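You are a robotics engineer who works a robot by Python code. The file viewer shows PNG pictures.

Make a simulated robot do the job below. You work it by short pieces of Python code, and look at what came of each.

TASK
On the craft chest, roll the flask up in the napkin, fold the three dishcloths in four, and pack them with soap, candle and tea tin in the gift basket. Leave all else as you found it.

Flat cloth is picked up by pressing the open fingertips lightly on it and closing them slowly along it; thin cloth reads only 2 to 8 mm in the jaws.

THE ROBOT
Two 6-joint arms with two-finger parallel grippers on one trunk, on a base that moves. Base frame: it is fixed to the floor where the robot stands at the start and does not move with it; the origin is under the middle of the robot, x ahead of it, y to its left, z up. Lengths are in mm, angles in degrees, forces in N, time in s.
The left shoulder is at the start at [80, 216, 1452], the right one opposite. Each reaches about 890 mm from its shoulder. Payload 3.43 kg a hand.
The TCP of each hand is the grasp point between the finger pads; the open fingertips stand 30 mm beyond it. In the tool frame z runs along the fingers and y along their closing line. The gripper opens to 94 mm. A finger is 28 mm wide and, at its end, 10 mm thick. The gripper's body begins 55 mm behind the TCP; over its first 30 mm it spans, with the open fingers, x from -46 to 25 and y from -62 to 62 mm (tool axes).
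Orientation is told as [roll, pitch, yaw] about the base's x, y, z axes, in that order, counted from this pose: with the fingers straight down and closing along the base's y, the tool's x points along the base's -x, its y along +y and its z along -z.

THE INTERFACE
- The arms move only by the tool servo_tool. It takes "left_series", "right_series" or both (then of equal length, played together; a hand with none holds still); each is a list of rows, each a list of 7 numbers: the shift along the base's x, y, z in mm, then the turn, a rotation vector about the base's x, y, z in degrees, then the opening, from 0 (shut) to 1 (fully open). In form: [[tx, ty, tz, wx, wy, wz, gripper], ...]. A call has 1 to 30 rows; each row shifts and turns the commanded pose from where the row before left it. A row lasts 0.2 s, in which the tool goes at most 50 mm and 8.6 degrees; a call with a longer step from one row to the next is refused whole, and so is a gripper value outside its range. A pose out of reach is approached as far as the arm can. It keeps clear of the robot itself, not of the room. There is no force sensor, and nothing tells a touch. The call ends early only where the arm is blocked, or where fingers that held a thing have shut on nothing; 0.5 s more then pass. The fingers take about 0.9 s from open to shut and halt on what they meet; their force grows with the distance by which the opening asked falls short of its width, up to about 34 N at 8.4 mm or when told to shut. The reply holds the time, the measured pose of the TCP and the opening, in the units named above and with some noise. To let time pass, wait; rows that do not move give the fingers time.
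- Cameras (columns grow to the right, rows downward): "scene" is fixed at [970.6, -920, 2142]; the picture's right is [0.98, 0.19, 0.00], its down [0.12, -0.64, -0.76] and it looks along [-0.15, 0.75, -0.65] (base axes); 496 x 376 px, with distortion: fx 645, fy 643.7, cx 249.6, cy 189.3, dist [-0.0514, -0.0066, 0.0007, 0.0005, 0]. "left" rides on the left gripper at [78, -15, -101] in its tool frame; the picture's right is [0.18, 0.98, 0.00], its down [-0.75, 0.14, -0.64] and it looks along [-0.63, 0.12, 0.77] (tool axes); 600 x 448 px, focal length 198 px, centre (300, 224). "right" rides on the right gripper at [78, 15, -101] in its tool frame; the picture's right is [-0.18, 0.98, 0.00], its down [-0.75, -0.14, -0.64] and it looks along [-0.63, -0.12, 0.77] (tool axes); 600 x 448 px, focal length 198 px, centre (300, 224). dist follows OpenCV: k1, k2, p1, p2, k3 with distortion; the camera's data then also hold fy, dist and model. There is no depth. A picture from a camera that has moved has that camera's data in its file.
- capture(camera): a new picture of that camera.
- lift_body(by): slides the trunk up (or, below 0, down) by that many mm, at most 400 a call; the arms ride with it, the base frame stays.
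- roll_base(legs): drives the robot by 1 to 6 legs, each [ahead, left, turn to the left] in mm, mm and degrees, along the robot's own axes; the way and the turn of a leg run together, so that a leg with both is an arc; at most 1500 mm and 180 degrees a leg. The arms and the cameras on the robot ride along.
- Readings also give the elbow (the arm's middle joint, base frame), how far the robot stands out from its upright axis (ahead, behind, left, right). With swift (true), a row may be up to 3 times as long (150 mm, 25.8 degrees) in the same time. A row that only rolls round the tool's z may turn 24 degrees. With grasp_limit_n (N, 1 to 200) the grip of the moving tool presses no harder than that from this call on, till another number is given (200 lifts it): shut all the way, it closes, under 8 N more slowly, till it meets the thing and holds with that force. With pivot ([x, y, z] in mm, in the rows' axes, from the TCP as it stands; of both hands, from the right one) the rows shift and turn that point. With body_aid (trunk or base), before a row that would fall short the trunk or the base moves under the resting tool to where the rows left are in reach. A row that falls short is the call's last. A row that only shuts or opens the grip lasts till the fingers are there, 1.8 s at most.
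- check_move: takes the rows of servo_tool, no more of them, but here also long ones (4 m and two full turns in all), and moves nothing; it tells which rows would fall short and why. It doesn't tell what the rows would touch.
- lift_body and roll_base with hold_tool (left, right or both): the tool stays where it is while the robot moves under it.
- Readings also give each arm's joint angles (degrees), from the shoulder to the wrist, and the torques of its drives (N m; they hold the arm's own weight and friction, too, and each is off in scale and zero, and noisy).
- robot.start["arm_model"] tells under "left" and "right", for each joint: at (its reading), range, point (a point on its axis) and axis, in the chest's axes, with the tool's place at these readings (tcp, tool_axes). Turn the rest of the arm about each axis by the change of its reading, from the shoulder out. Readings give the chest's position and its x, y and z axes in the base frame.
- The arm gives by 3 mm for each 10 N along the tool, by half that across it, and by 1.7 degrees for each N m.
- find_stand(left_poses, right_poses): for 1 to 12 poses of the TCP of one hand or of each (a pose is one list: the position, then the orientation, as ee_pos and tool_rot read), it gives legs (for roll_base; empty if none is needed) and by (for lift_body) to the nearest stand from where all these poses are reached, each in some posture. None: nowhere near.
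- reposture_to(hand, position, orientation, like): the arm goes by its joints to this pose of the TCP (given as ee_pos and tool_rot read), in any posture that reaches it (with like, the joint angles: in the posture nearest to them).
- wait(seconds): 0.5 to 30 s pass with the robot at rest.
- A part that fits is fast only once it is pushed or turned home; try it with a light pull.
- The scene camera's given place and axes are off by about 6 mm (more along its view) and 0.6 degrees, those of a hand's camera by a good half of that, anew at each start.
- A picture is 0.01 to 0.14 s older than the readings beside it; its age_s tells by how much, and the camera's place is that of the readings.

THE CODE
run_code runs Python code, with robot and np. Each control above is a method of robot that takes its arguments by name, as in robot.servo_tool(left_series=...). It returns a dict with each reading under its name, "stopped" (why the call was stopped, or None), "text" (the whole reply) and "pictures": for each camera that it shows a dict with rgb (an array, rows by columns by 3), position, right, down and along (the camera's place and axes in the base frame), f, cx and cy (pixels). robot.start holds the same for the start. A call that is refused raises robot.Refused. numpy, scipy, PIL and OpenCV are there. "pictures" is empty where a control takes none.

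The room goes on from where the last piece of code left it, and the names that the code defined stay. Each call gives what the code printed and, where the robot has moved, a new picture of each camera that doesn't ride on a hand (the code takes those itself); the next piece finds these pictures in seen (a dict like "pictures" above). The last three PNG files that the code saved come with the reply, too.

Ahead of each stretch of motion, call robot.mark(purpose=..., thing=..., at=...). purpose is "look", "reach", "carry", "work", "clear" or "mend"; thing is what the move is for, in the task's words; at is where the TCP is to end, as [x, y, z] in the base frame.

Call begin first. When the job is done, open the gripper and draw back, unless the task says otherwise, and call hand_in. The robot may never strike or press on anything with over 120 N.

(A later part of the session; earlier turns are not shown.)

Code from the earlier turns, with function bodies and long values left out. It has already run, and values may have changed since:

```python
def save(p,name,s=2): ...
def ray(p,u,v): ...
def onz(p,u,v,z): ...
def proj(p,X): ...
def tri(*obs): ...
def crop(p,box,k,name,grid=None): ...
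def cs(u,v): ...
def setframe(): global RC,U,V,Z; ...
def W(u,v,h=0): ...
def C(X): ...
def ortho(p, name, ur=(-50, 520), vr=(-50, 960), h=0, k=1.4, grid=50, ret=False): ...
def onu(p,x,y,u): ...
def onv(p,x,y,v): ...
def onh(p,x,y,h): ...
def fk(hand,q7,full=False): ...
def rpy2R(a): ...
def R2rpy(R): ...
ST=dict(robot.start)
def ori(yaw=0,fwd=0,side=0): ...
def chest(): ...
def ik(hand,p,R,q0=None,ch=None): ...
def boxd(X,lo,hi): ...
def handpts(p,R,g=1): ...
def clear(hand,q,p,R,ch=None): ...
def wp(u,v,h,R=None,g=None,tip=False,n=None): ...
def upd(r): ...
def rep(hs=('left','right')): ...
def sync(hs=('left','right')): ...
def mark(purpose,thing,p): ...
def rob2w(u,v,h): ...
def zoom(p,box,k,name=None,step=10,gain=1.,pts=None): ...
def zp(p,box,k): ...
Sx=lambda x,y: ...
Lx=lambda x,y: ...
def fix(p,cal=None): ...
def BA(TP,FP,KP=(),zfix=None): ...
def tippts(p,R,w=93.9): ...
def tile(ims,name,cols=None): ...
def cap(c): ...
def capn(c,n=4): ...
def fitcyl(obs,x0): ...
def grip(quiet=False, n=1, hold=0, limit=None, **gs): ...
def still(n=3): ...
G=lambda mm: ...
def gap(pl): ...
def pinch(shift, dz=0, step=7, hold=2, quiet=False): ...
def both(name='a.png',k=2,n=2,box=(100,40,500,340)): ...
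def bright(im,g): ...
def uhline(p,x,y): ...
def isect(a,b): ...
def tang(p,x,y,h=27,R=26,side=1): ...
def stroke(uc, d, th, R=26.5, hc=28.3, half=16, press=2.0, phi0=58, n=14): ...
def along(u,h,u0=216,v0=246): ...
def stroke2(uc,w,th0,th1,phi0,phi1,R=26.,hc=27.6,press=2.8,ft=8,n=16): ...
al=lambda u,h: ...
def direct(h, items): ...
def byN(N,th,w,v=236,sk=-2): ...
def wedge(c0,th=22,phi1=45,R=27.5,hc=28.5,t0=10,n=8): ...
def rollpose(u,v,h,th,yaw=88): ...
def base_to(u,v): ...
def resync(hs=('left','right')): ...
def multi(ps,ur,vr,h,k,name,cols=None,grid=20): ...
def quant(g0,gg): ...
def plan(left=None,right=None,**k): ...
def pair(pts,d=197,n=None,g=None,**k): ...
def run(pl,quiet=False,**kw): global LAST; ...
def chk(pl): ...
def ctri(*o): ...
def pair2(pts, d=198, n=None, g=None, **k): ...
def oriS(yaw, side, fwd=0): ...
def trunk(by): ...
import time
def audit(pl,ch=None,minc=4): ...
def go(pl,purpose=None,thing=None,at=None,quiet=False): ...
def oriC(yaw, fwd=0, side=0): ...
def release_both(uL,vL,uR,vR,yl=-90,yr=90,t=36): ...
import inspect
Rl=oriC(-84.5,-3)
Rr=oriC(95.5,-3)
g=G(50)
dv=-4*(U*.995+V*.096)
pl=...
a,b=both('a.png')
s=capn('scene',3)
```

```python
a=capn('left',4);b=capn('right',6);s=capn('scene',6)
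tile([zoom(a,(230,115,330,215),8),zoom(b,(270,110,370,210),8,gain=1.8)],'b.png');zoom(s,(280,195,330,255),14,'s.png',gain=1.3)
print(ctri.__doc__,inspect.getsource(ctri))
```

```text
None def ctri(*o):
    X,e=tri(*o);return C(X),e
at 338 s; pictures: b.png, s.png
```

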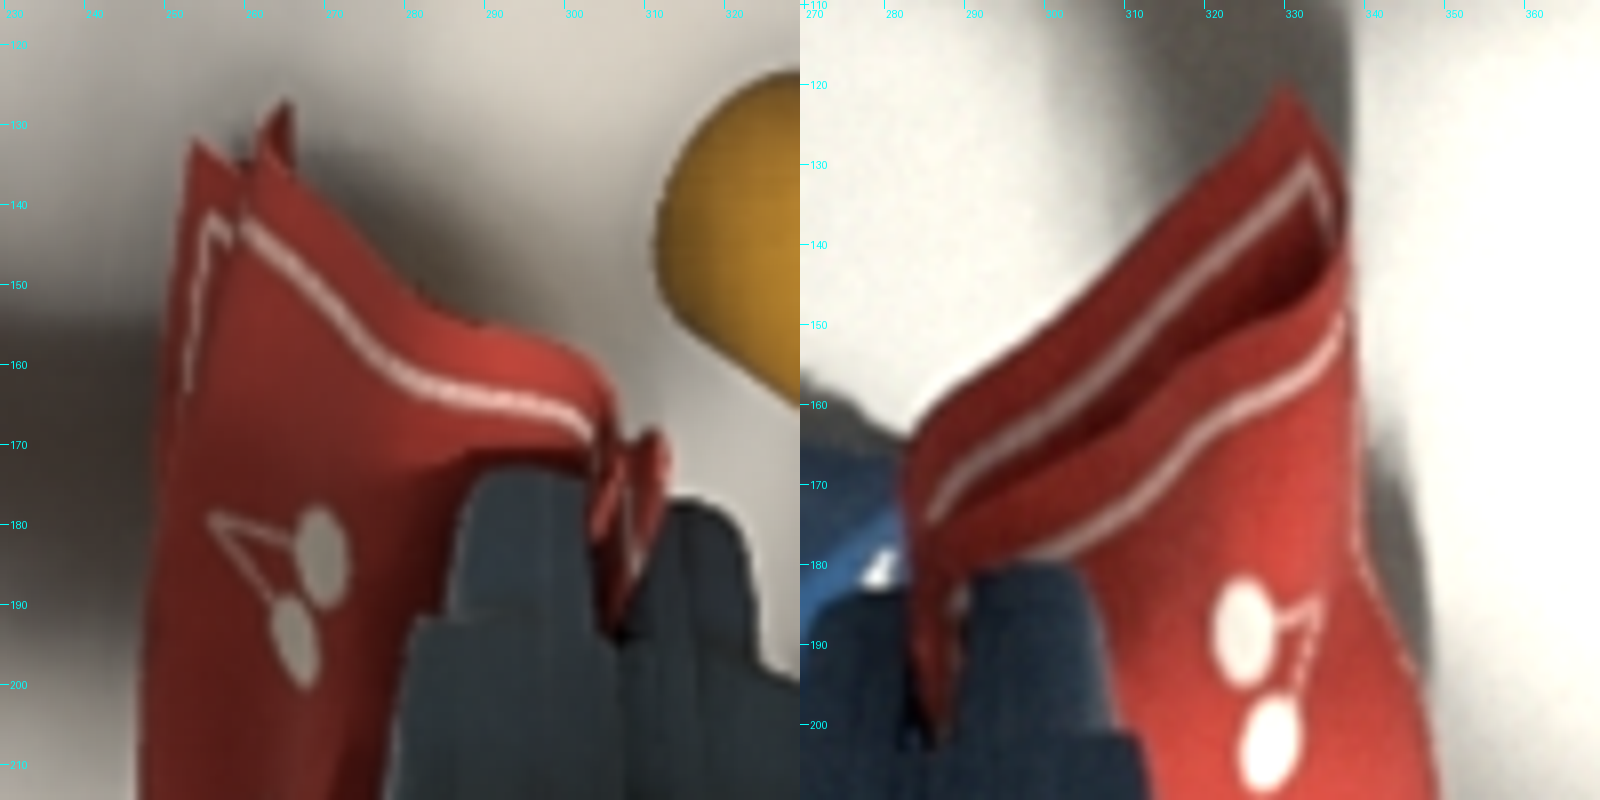

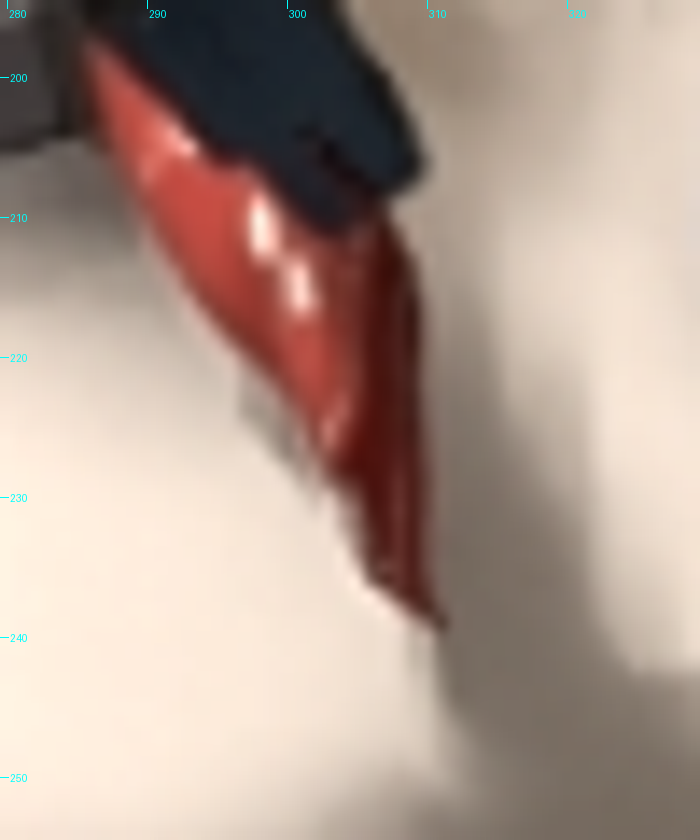

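```python
try:
    print(ctri((b,330,120),(s,311,239.5)));print(ctri((b,338,138),(s,303,229)))
except Exception as e: print(e)
for xy in((253,131),(265,127)): print([onv(a,*xy,v).round() for v in(465,470,475)])
```

```text
(array([280.6, 219. ,  28.2]), [0.5, 0.5])
(array([256.8, 222.9,  65.2]), [1.5, 1.5])
[array([260., 465.,  30.]), array([253., 470.,  46.]), array([246., 475.,  61.])]
[array([279., 465.,  17.]), array([271., 470.,  33.]), array([262., 475.,  50.])]
at 338 s; pictures: none, as the robot has not moved
```

```python
pl=pair2([(246,346.5,104,35,3,2),(208,346.5,85,36,3,2),(170,346.5,54,36,3,2),(146,346.5,25,36,3,1),(139,346.5,13,36,3,1)],d=203,g=0,mm=13)
go(pl,'mend','red dishcloth',W(120,245,38))
a,b=both('a.png');s=capn('scene',4)
multi([s,a,b],(90,290),(190,520),2,2,'m.png',cols=2)
```

```text
left 15 rows; ikerr 0.0 {'shelf': 61, 'bodyh': 46} qmin [-42.1   8.9  86.2 -23.9 -85.4 -59.7] qmax [-32.8  28.6  96.7 -18.2 -77.3 -48.1]
right 15 rows; ikerr 0.0 {'shelf': 62, 'bodyh': 45} qmin [  6.3  -7.4 104.5   3.8 -87.3 -99. ] qmax [  8.7  16.8 115.    5.5 -70.8 -95.7]
gap 107
every row is in reach
left tcp [121.5 449.9  36.8] tip [139.1 449.8  12.5] err [-2.9  1.9 -1.5] [-0.3  0.1 -0.1] w 3.4 tq [0.13, 10.96, -0.52, 7.47, -0.36, 0.55, 0.02]
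right tcp [122.4 246.9  38.6] tip [140.1 246.8  14.3] err [1.1 1.9 1.3] [-0.3 -0.   0.2] w 3.1 tq [-0.56, 7.58, 0.29, 7.56, -0.07, 0.75, -0.06]
[array([-135., -894., 1194.]), array([ 49., 529., 110.]), array([ 51., 169., 105.])]
at 341 s; pictures: scene, a.png, m.png
```

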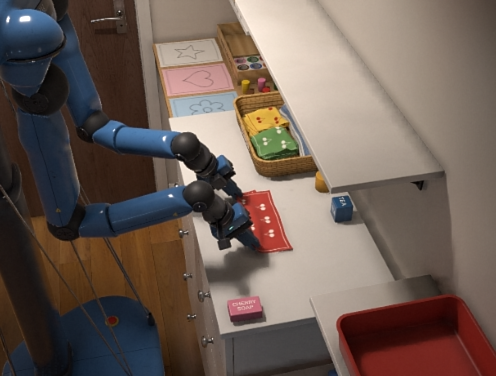

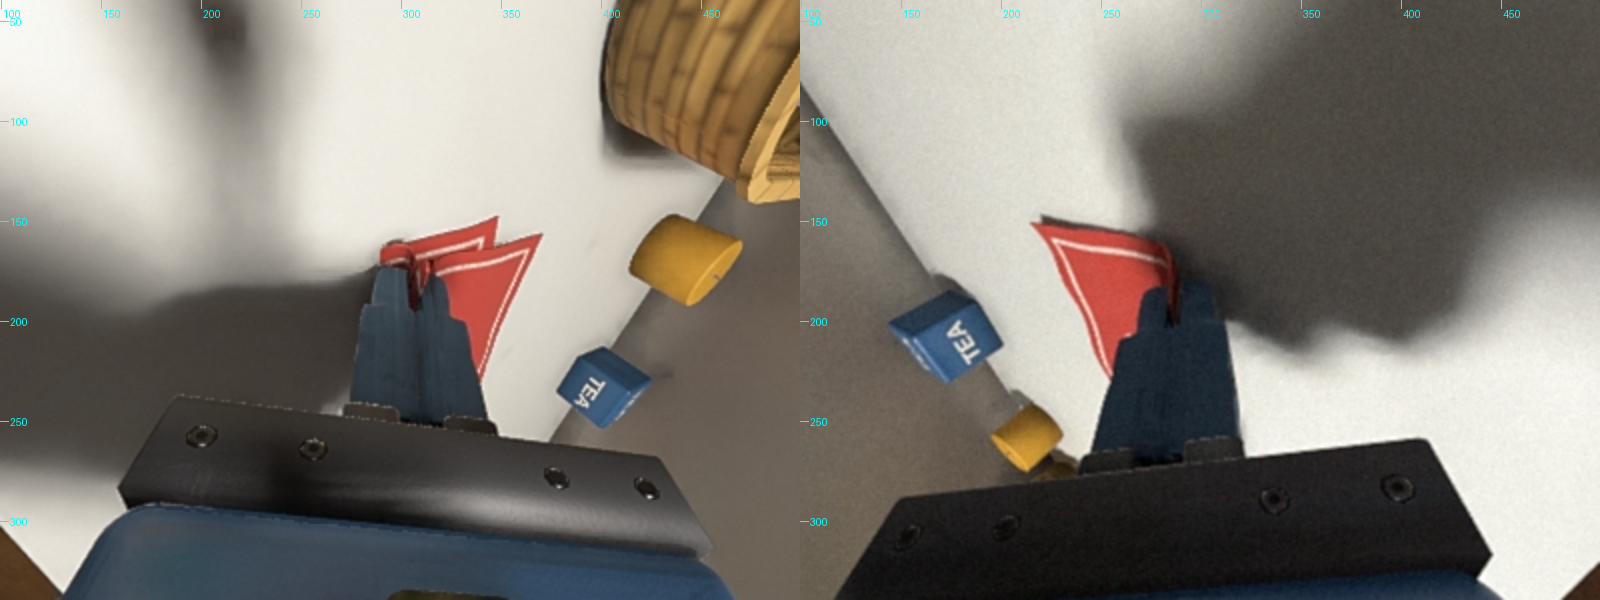

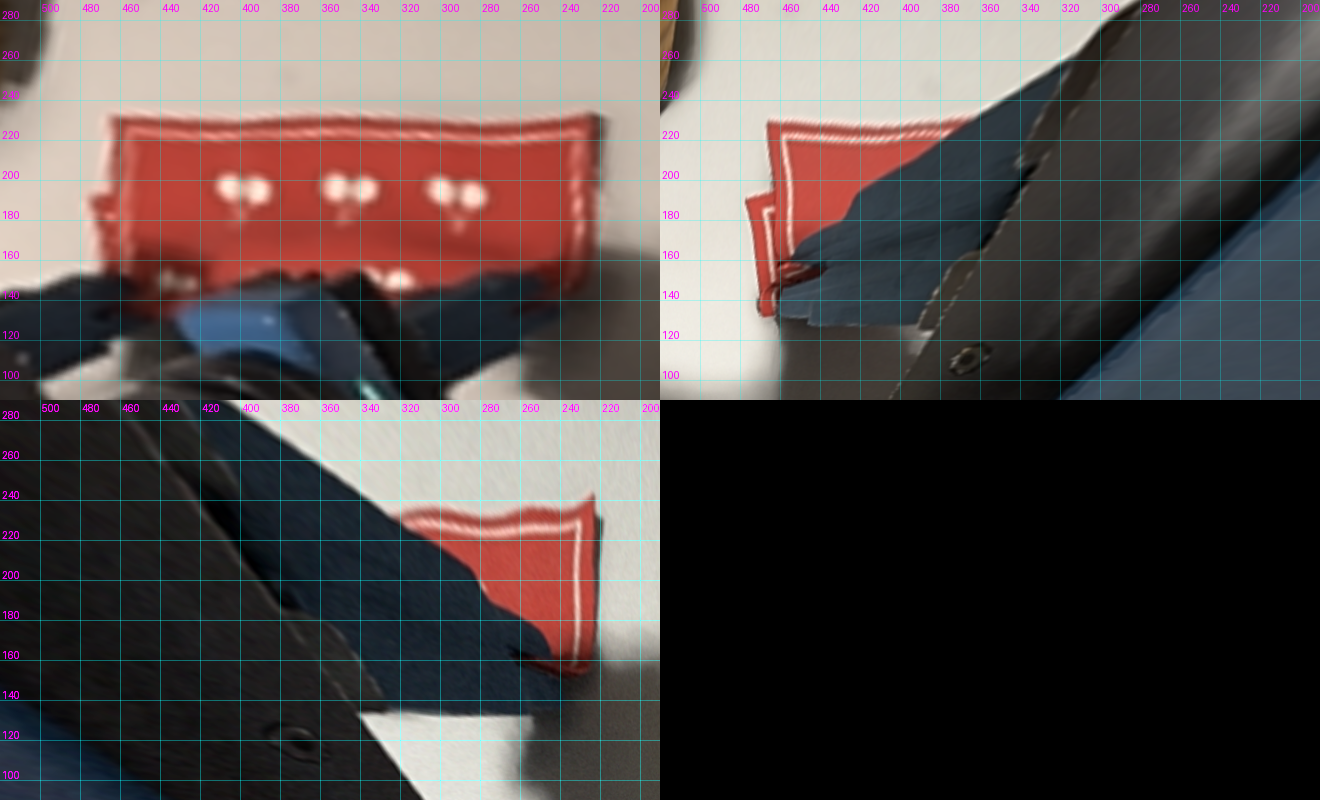

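```python
pl=release_both(141,449,138,244)
go(pl,'mend','red dishcloth',W(65,238,72))
a,b=both('a.png');s=capn('scene',4)
multi([s,a,b],(60,260),(190,520),2,2,'m.png',cols=2)
tile([zoom(a,(260,110,420,250),5),zoom(b,(180,100,340,240),5,gain=1.5)],'b.png')
```

```text
left 10 rows; ikerr 0.0 {'bodyh': 44} qmin [-46.9   3.9  95.6 -25.8 -91.5 -49.1] qmax [-42.2   8.9 108.4 -20.9 -77.1 -44.8]
right 10 rows; ikerr 0.0 {'bodyh': 44} qmin [   8.7  -14.6  114.     5.5  -85.1 -100.8] qmax [ 11.5  -7.4 126.3   6.5 -70.6 -99. ]
gap 107
every row is in reach
left tcp [ 64.2 456.8  70. ] tip [ 79.2 456.7  44. ] err [-1.8  1.8 -2. ] [-0.3  0.1 -0.1] w 23.6 tq [0.36, 9.7, -0.52, 7.29, -0.21, 0.59, -0.02]
right tcp [ 63.9 239.5  73.2] tip [ 78.8 239.4  47.2] err [0.9 1.5 1.2] [-0.2  0.1  0.2] w 24.2 tq [-0.03, 5.86, 0.39, 7.48, -0.01, 0.57, -0.02]
[array([-135., -894., 1194.]), array([  0., 536., 151.]), array([ -1., 162., 147.])]
at 345 s; pictures: scene, a.png, m.png, b.png
```

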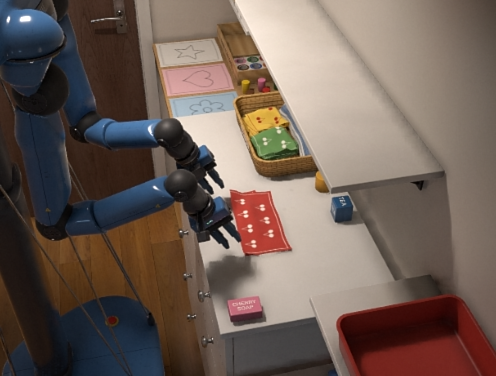

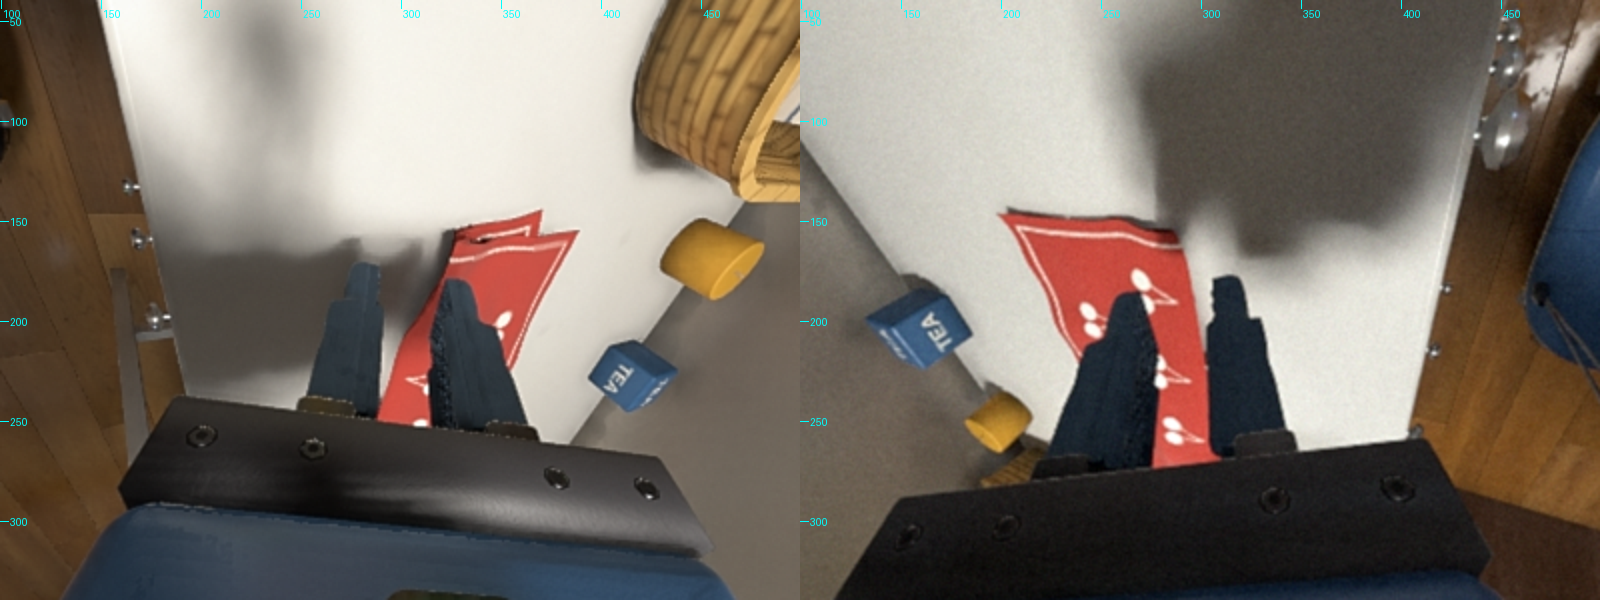

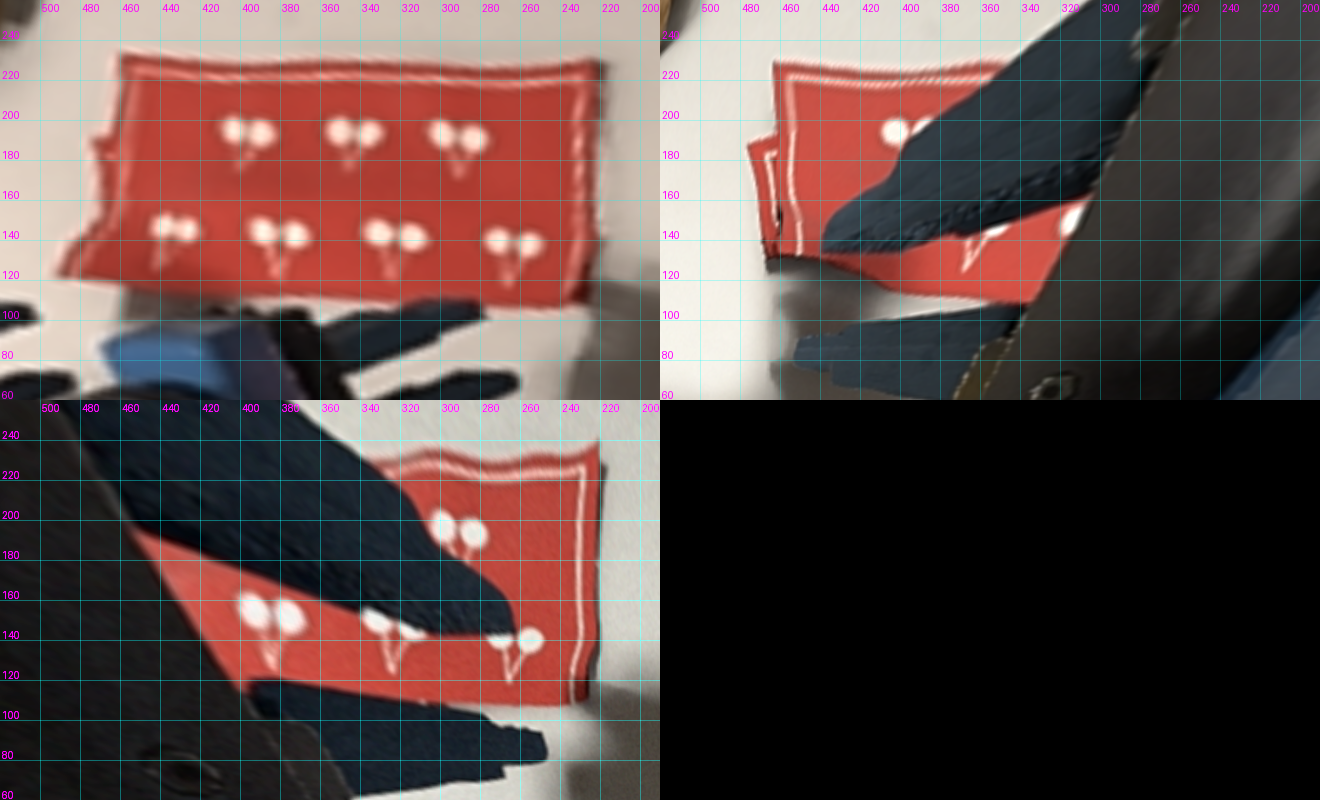

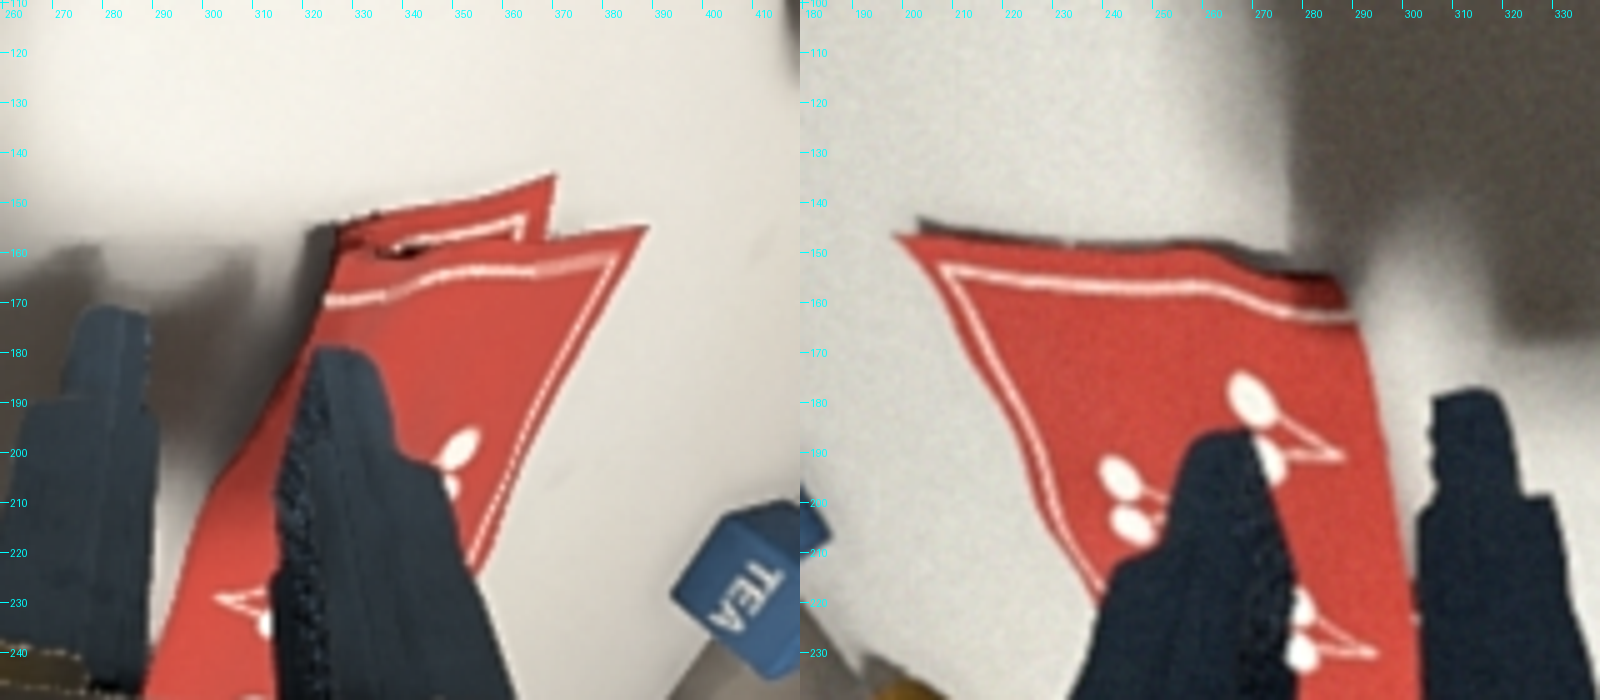

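```python
Rq=ori(-90,32);g=G(40)
pl=plan(left=[wp(104,450,30,Rq,g,tip=True),wp(118,449,21,Rq,g,tip=True),wp(126,449,20,Rq,g,tip=True)],mm=9)
go(pl,'mend','red dishcloth',W(110,451,44))
a=capn('left',4);s=capn('scene',4)
zoom(a,(260,130,380,220),10,'b.png',gain=1.3);zoom(s,(215,165,275,215),14,'s.png')
```

```text
left 7 rows; ikerr 0.0 {'bodyh': 59} qmin [-45.3   5.5  98.2 -21.8 -90.7 -49.5] qmax [-42.2   8.9 107.6 -21.1 -82.8 -48.7]
every row is in reach
left tcp [108.3 450.6  44.1] tip [124.  450.4  18.5] err [-1.8  1.6 -1.3] [-0.3  0.4 -0.1] w 39.4 tq [0.11, 10.32, -0.54, 7.9, -0.32, 0.62, 0.03]
at 347 s; pictures: scene, b.png, s.png
```

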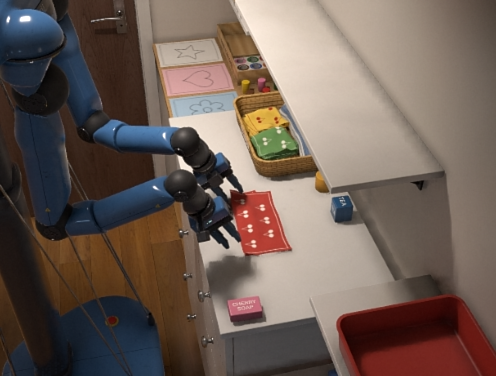

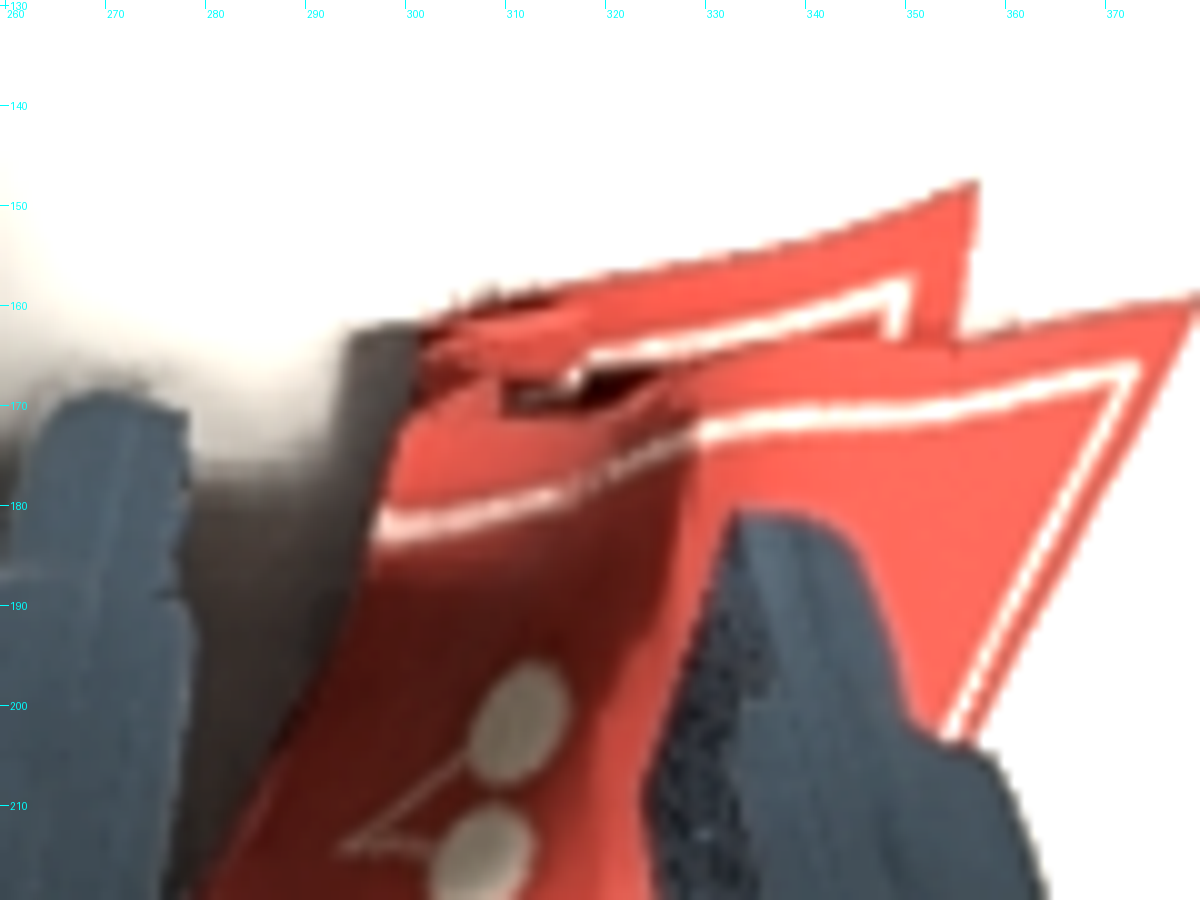

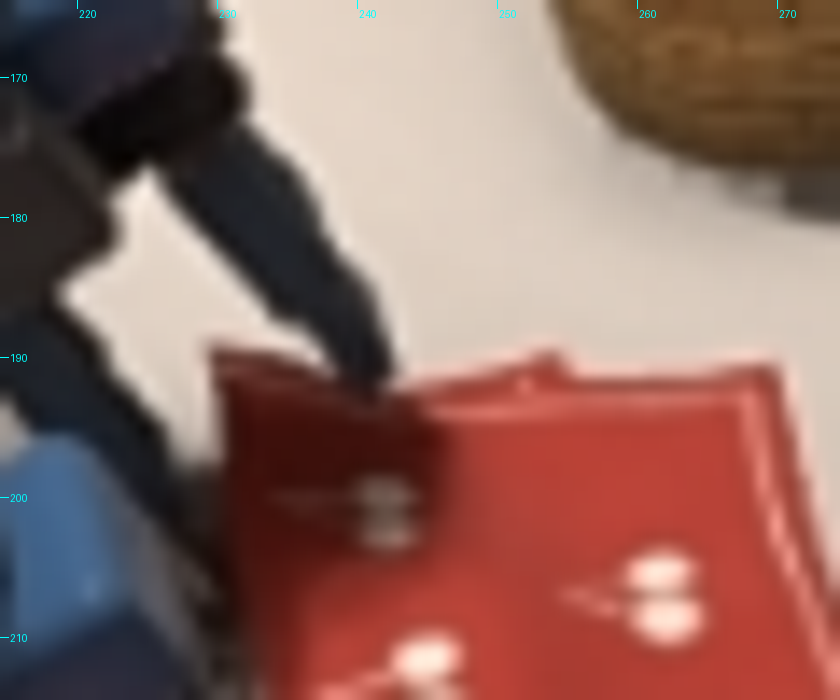

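```python
print(ctri((a,300,170),(s,229.5,189.5)));print(ctri((a,357,147.5),(s,253.5,189.5)));print(ctri((a,380,159),(s,270,190.5)))
print(ctri((a,311,171),(s,235,190.5)))
print(onh(a,294,162,1),onh(a,301,162,2))
```

```text
(array([118.1, 470.2,  19.2]), [0.0, 0.0])
(array([189.1, 476.5,   0.6]), [0.0, 0.0])
(array([234. , 462.6,  -0.8]), [0.7, 0.7])
(array([132.3, 466.3,  15.2]), [1.0, 1.0])
[124.3 467.1   1. ] [130.1 467.2   2. ]
at 347 s; pictures: none, as the robot has not moved
```

```python
pinch(dict(left=6.5*U-7*Z),dz=0,step=8,hold=1)
a=capn('left',3);zoom(a,(260,130,380,220),8,'c.png',gain=1.3)
w=ST['left_gripper_width']
if w>1:
    go(plan(left=[wp(126,448,30,ori(-90,32),0,tip=True),wp(112,446,50,ori(-90,33),0,tip=True),wp(102,445,52,ori(-90,34),0,tip=True)],mm=9))
    a=capn('left',4);s=capn('scene',4)
    zoom(a,(240,110,400,230),7,'b.png',gain=1.3);zoom(s,(205,160,305,265),9,'s.png')
```

```text
left tcp [114.3 450.8  37.2] tip [130.3 450.6  11.8] err [-2.3  1.8 -1.2] [-0.4 -0.2 -0.1] w 2.5 tq [0.4, 10.9, -0.51, 7.07, -0.09, 0.6, -0.03]
left 7 rows; ikerr 0.0 {'bodyh': 57} qmin [-45.7   7.   96.9 -23.7 -87.8 -50.1] qmax [-41.7   9.5 105.7 -20.9 -82.1 -48.5]
every row is in reach
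left tcp [ 82.7 446.8  75.4] tip [ 99.4 446.6  50.4] err [-2.5  1.8 -1.5] [-0.3  0.3 -0.1] w 2.5 tq [0.27, 10.49, -0.57, 7.62, -0.31, 0.62, 0.02]
at 350 s; pictures: scene, c.png, b.png, s.png
```

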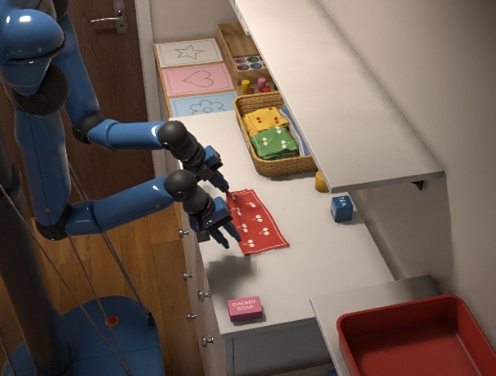

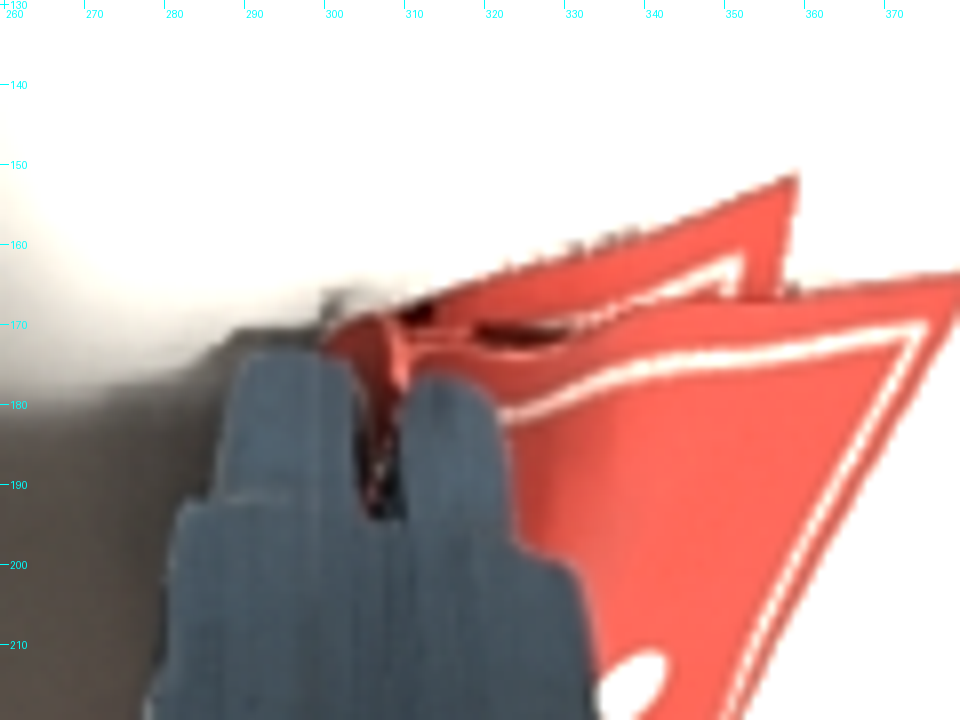

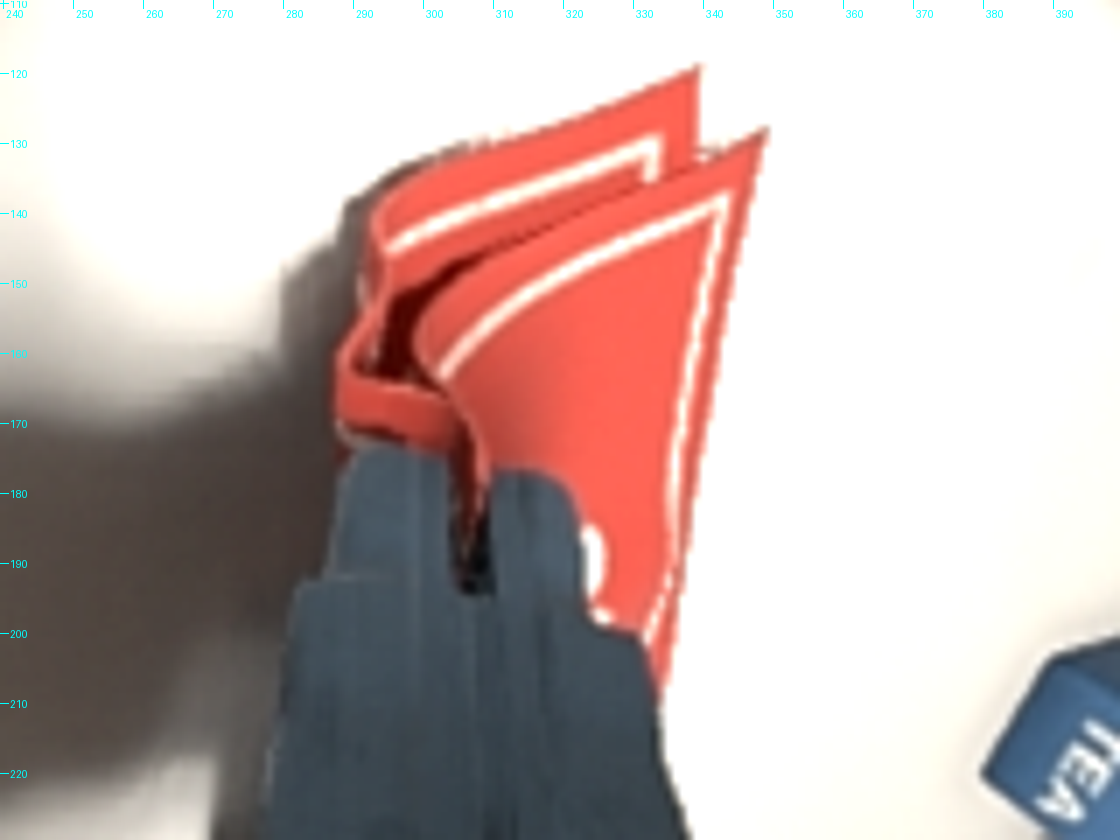

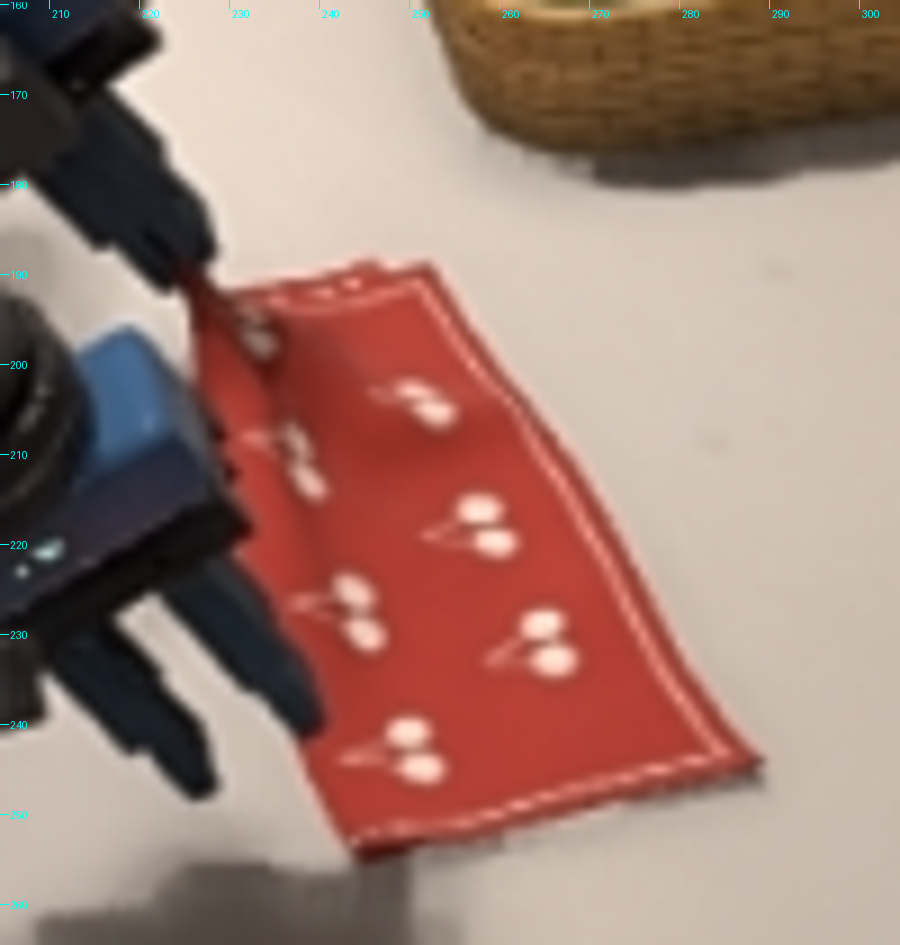

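```python
print(onh(a,340,119,1),onh(a,349.5,128,2),ctri((a,349.5,128),(s,252,189)))
for xy in((293,140),(291,152),(288,165),(303,168),(299,158)):print(xy,onv(a,*xy,468).round())
b=capn('right',3);multi([s,a,b],(60,260),(190,520),2,2,'m.png',cols=2)
```

```text
[168.7 486.6   1. ] [184.8 478.9   2. ] (array([185.3, 478.7,   1.5]), [0.1, 0.1])
(293, 140) [118. 468.   1.]
(291, 152) [101. 468.  25.]
(288, 165) [ 87. 468.  45.]
(303, 168) [ 95. 468.  51.]
(299, 158) [102. 468.  36.]
[array([-135., -894., 1194.]), array([ 13., 526., 152.]), array([ -1., 162., 147.])]
at 350 s; pictures: m.png
```

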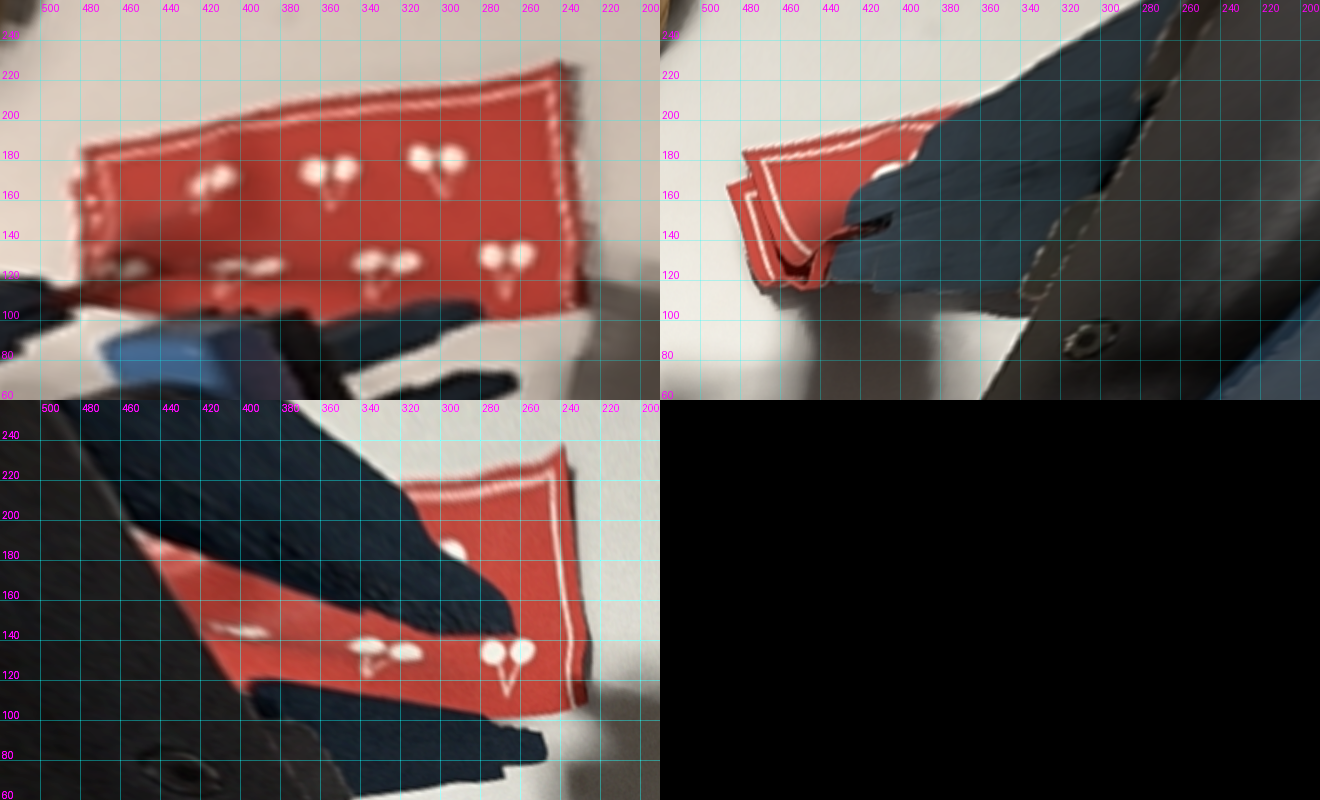

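```python
go(plan(left=[wp(90,443,38,oriC(-85,35),0,tip=True),wp(80,441,15,oriC(-81,36),0,tip=True)],mm=9),'mend','red dishcloth',W(60,440,38))
pl={'left':release_both(81,442,138,244,yl=-81)['left']}
go(pl)
a,b=both('a.png');s=capn('scene',4)
multi([s,a,b],(30,260),(190,520),2,2,'m.png',cols=2);zoom(a,(280,110,420,230),7,'b.png',gain=1.2)
```

```text
left 6 rows; ikerr 0.0 {'bodyh': 47} qmin [-51.2   5.8  99.6 -30.8 -87.8 -46.7] qmax [-46.5   6.8 105.4 -24.6 -86.2 -32.9]
every row is in reach
left tcp [ 60.  439.7  38.4] tip [ 77.5 442.3  14.2] err [-2.6  1.4 -0.9] [-0.3 -0.1  0.1] w 2.5 tq [0.35, 8.5, -0.51, 6.66, -0.26, 0.42, 0.1]
left 10 rows; ikerr 0.0 {'bodyh': 44} qmin [-56.7   1.8  99.3 -32.4 -99.  -33.8] qmax [-51.1   5.9 111.7 -27.1 -85.8 -29.2]
every row is in reach
left tcp [  3.8 447.5  70.8] tip [ 18.6 449.7  44.8] err [-2.4  1.9 -1.2] [-0.3  0.1 -0. ] w 24.5 tq [0.33, 8.59, -0.51, 7.28, -0.39, 0.31, -0.02]
[array([-135., -894., 1194.]), array([-72., 515., 151.]), array([ -0., 162., 147.])]
at 354 s; pictures: scene, a.png, m.png, b.png
```

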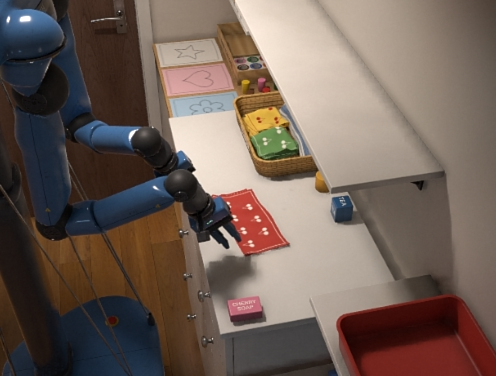

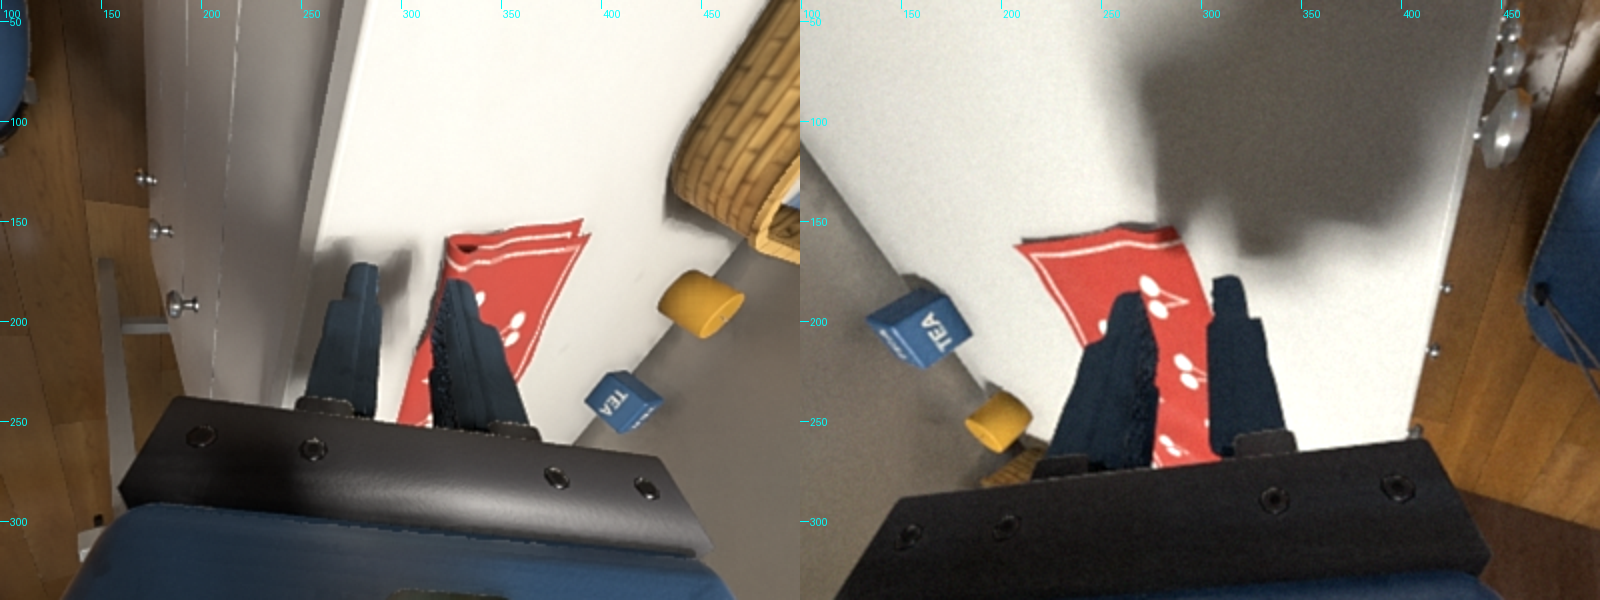

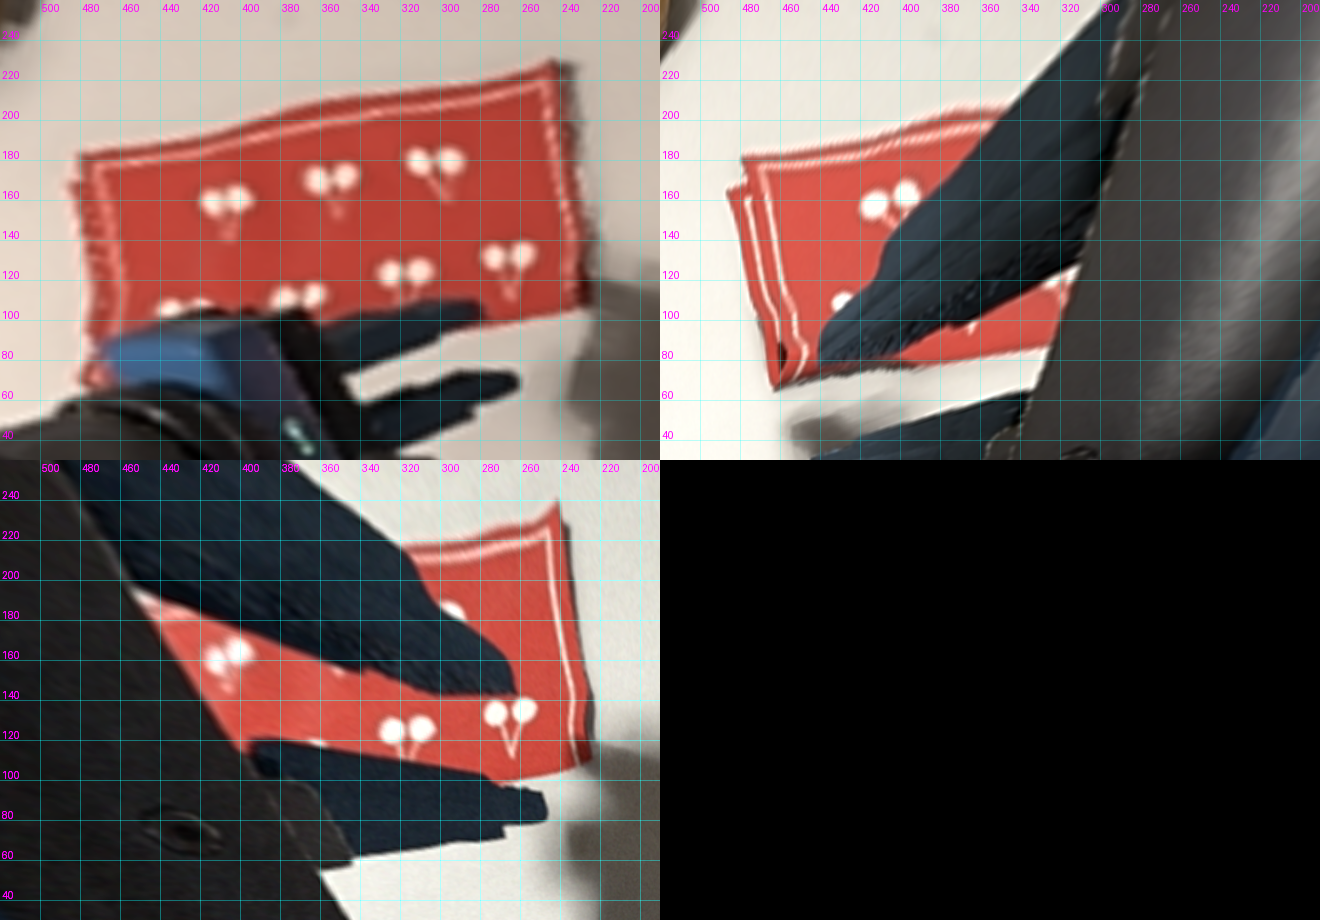

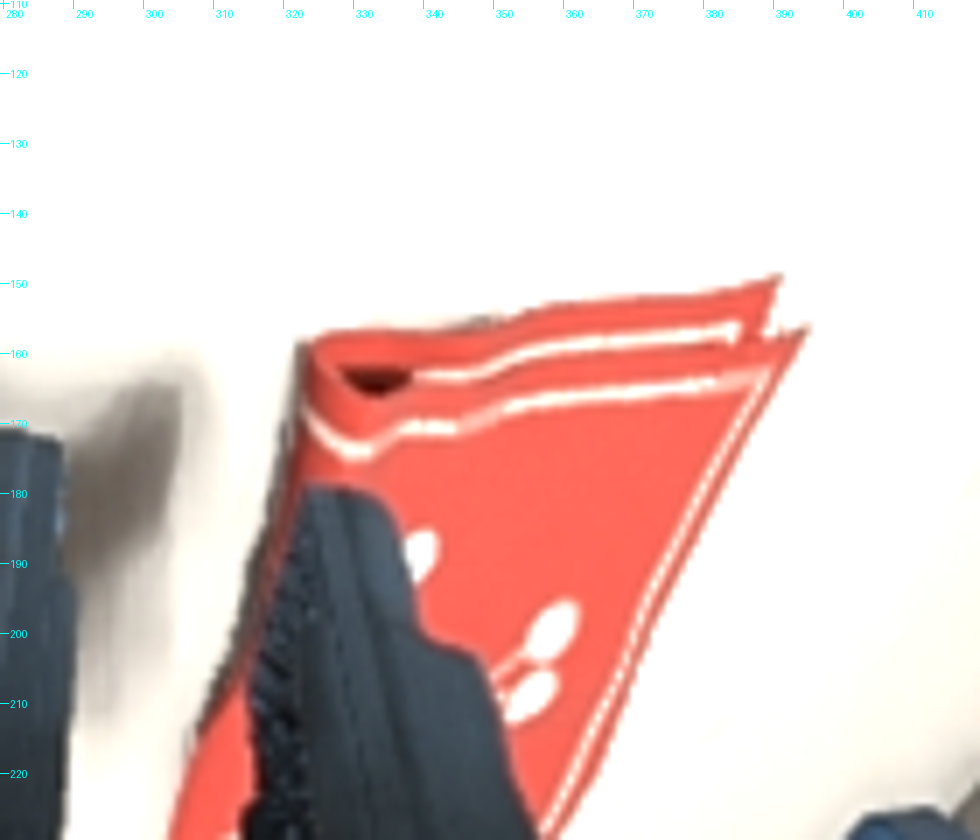

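```python
Rg=oriS(12,-3.5);g=G(50)
pl=plan(left=[wp(50,520,80,ori(-62,28),G(40),tip=True),wp(125,650,100,ori(-15,22),G(56),tip=True)],
        right=[wp(100,290,66,ori(66,22),g,tip=True),wp(122,410,50,ori(24,6,-2),g,tip=True),wp(124,454,22,Rg,g,tip=True)])
print(audit(pl),chk(pl))
```

```text
left 14 rows; ikerr 0.0 {} qmin [ -53.3   -1.9  113.8  -26.1 -105.5  -33.1] qmax [-12.1   5.  126.   -4.7 -99.2  -4.9]
right 14 rows; ikerr 0.0 {} qmin [ -22.8  -10.6   92.7   -5.4 -112.7  -96. ] qmax [  9.9  17.8 126.4   4.7 -87.2   9.4]
gap 68
every row is in reach
True True
at 354 s; pictures: scene
```

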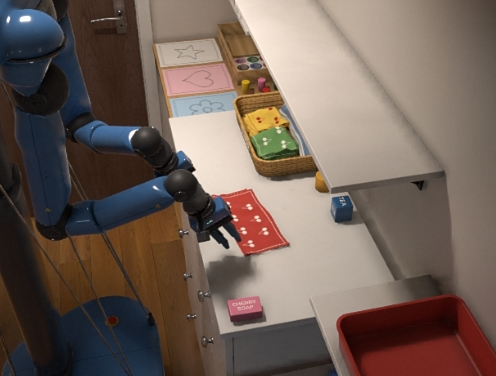

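```python
go(pl,'reach','red dishcloth',W(124,456,32));a,b=both('a.png')
multi([a,b],(50,210),(400,520),2,5,'m.png',cols=2,grid=10)
dv=np.array([.166,-.986]);p0=np.array([125.,451.])
def arcw(pts): return [wp(*(p0+dv*d),h,oriS(y,sd,f),0,tip=True) for d,h,y,sd,f in pts]
t=plan(right=[wp(124,455,0,Rg,g,tip=True)]+arcw([(9,34,12,1,4),(42,68,11,11,9),(89,76,10,21,10),(135,56,9,30,8),(190,18,8,37,5)]),mm=20)
audit(t),chk(t)
```

```text
left 14 rows; ikerr 0.0 {} qmin [ -53.3   -1.9  113.8  -26.1 -105.5  -33.1] qmax [-12.1   5.  126.   -4.7 -99.2  -4.9]
right 14 rows; ikerr 0.0 {} qmin [ -22.8  -10.6   92.7   -5.4 -112.7  -96. ] qmax [  9.9  17.8 126.4   4.7 -87.2   9.4]
gap 68
every row is in reach
left tcp [111.7 652.  125.8] tip [123.  651.8  98. ] err [-2.  2. -2.] [-0.3 -0.1  0.1] w 56.4 tq [0.01, 8.4, -0.51, 6.79, -0.05, 0.61, -0.03]
right tcp [124.5 457.9  53. ] tip [124.9 455.9  23.1] err [0.9 2.1 1.1] [-0.3 -0.1  0.1] w 50.2 tq [0.37, 14.33, -0.1, 7.87, -0.05, -0.21, -0.12]
[array([ -1., 657., 191.]), array([ 43., 467., 148.])]
right 16 rows; ikerr 0.0 {'bodyh': 46} qmin [ -22.9   12.9   77.3   -3.6 -112.1  -18.9] qmax [  20.3   21.8  107.4   37.1 -107.2    9.6]
every row is in reach
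at 358 s; pictures: scene, a.png, m.png
```

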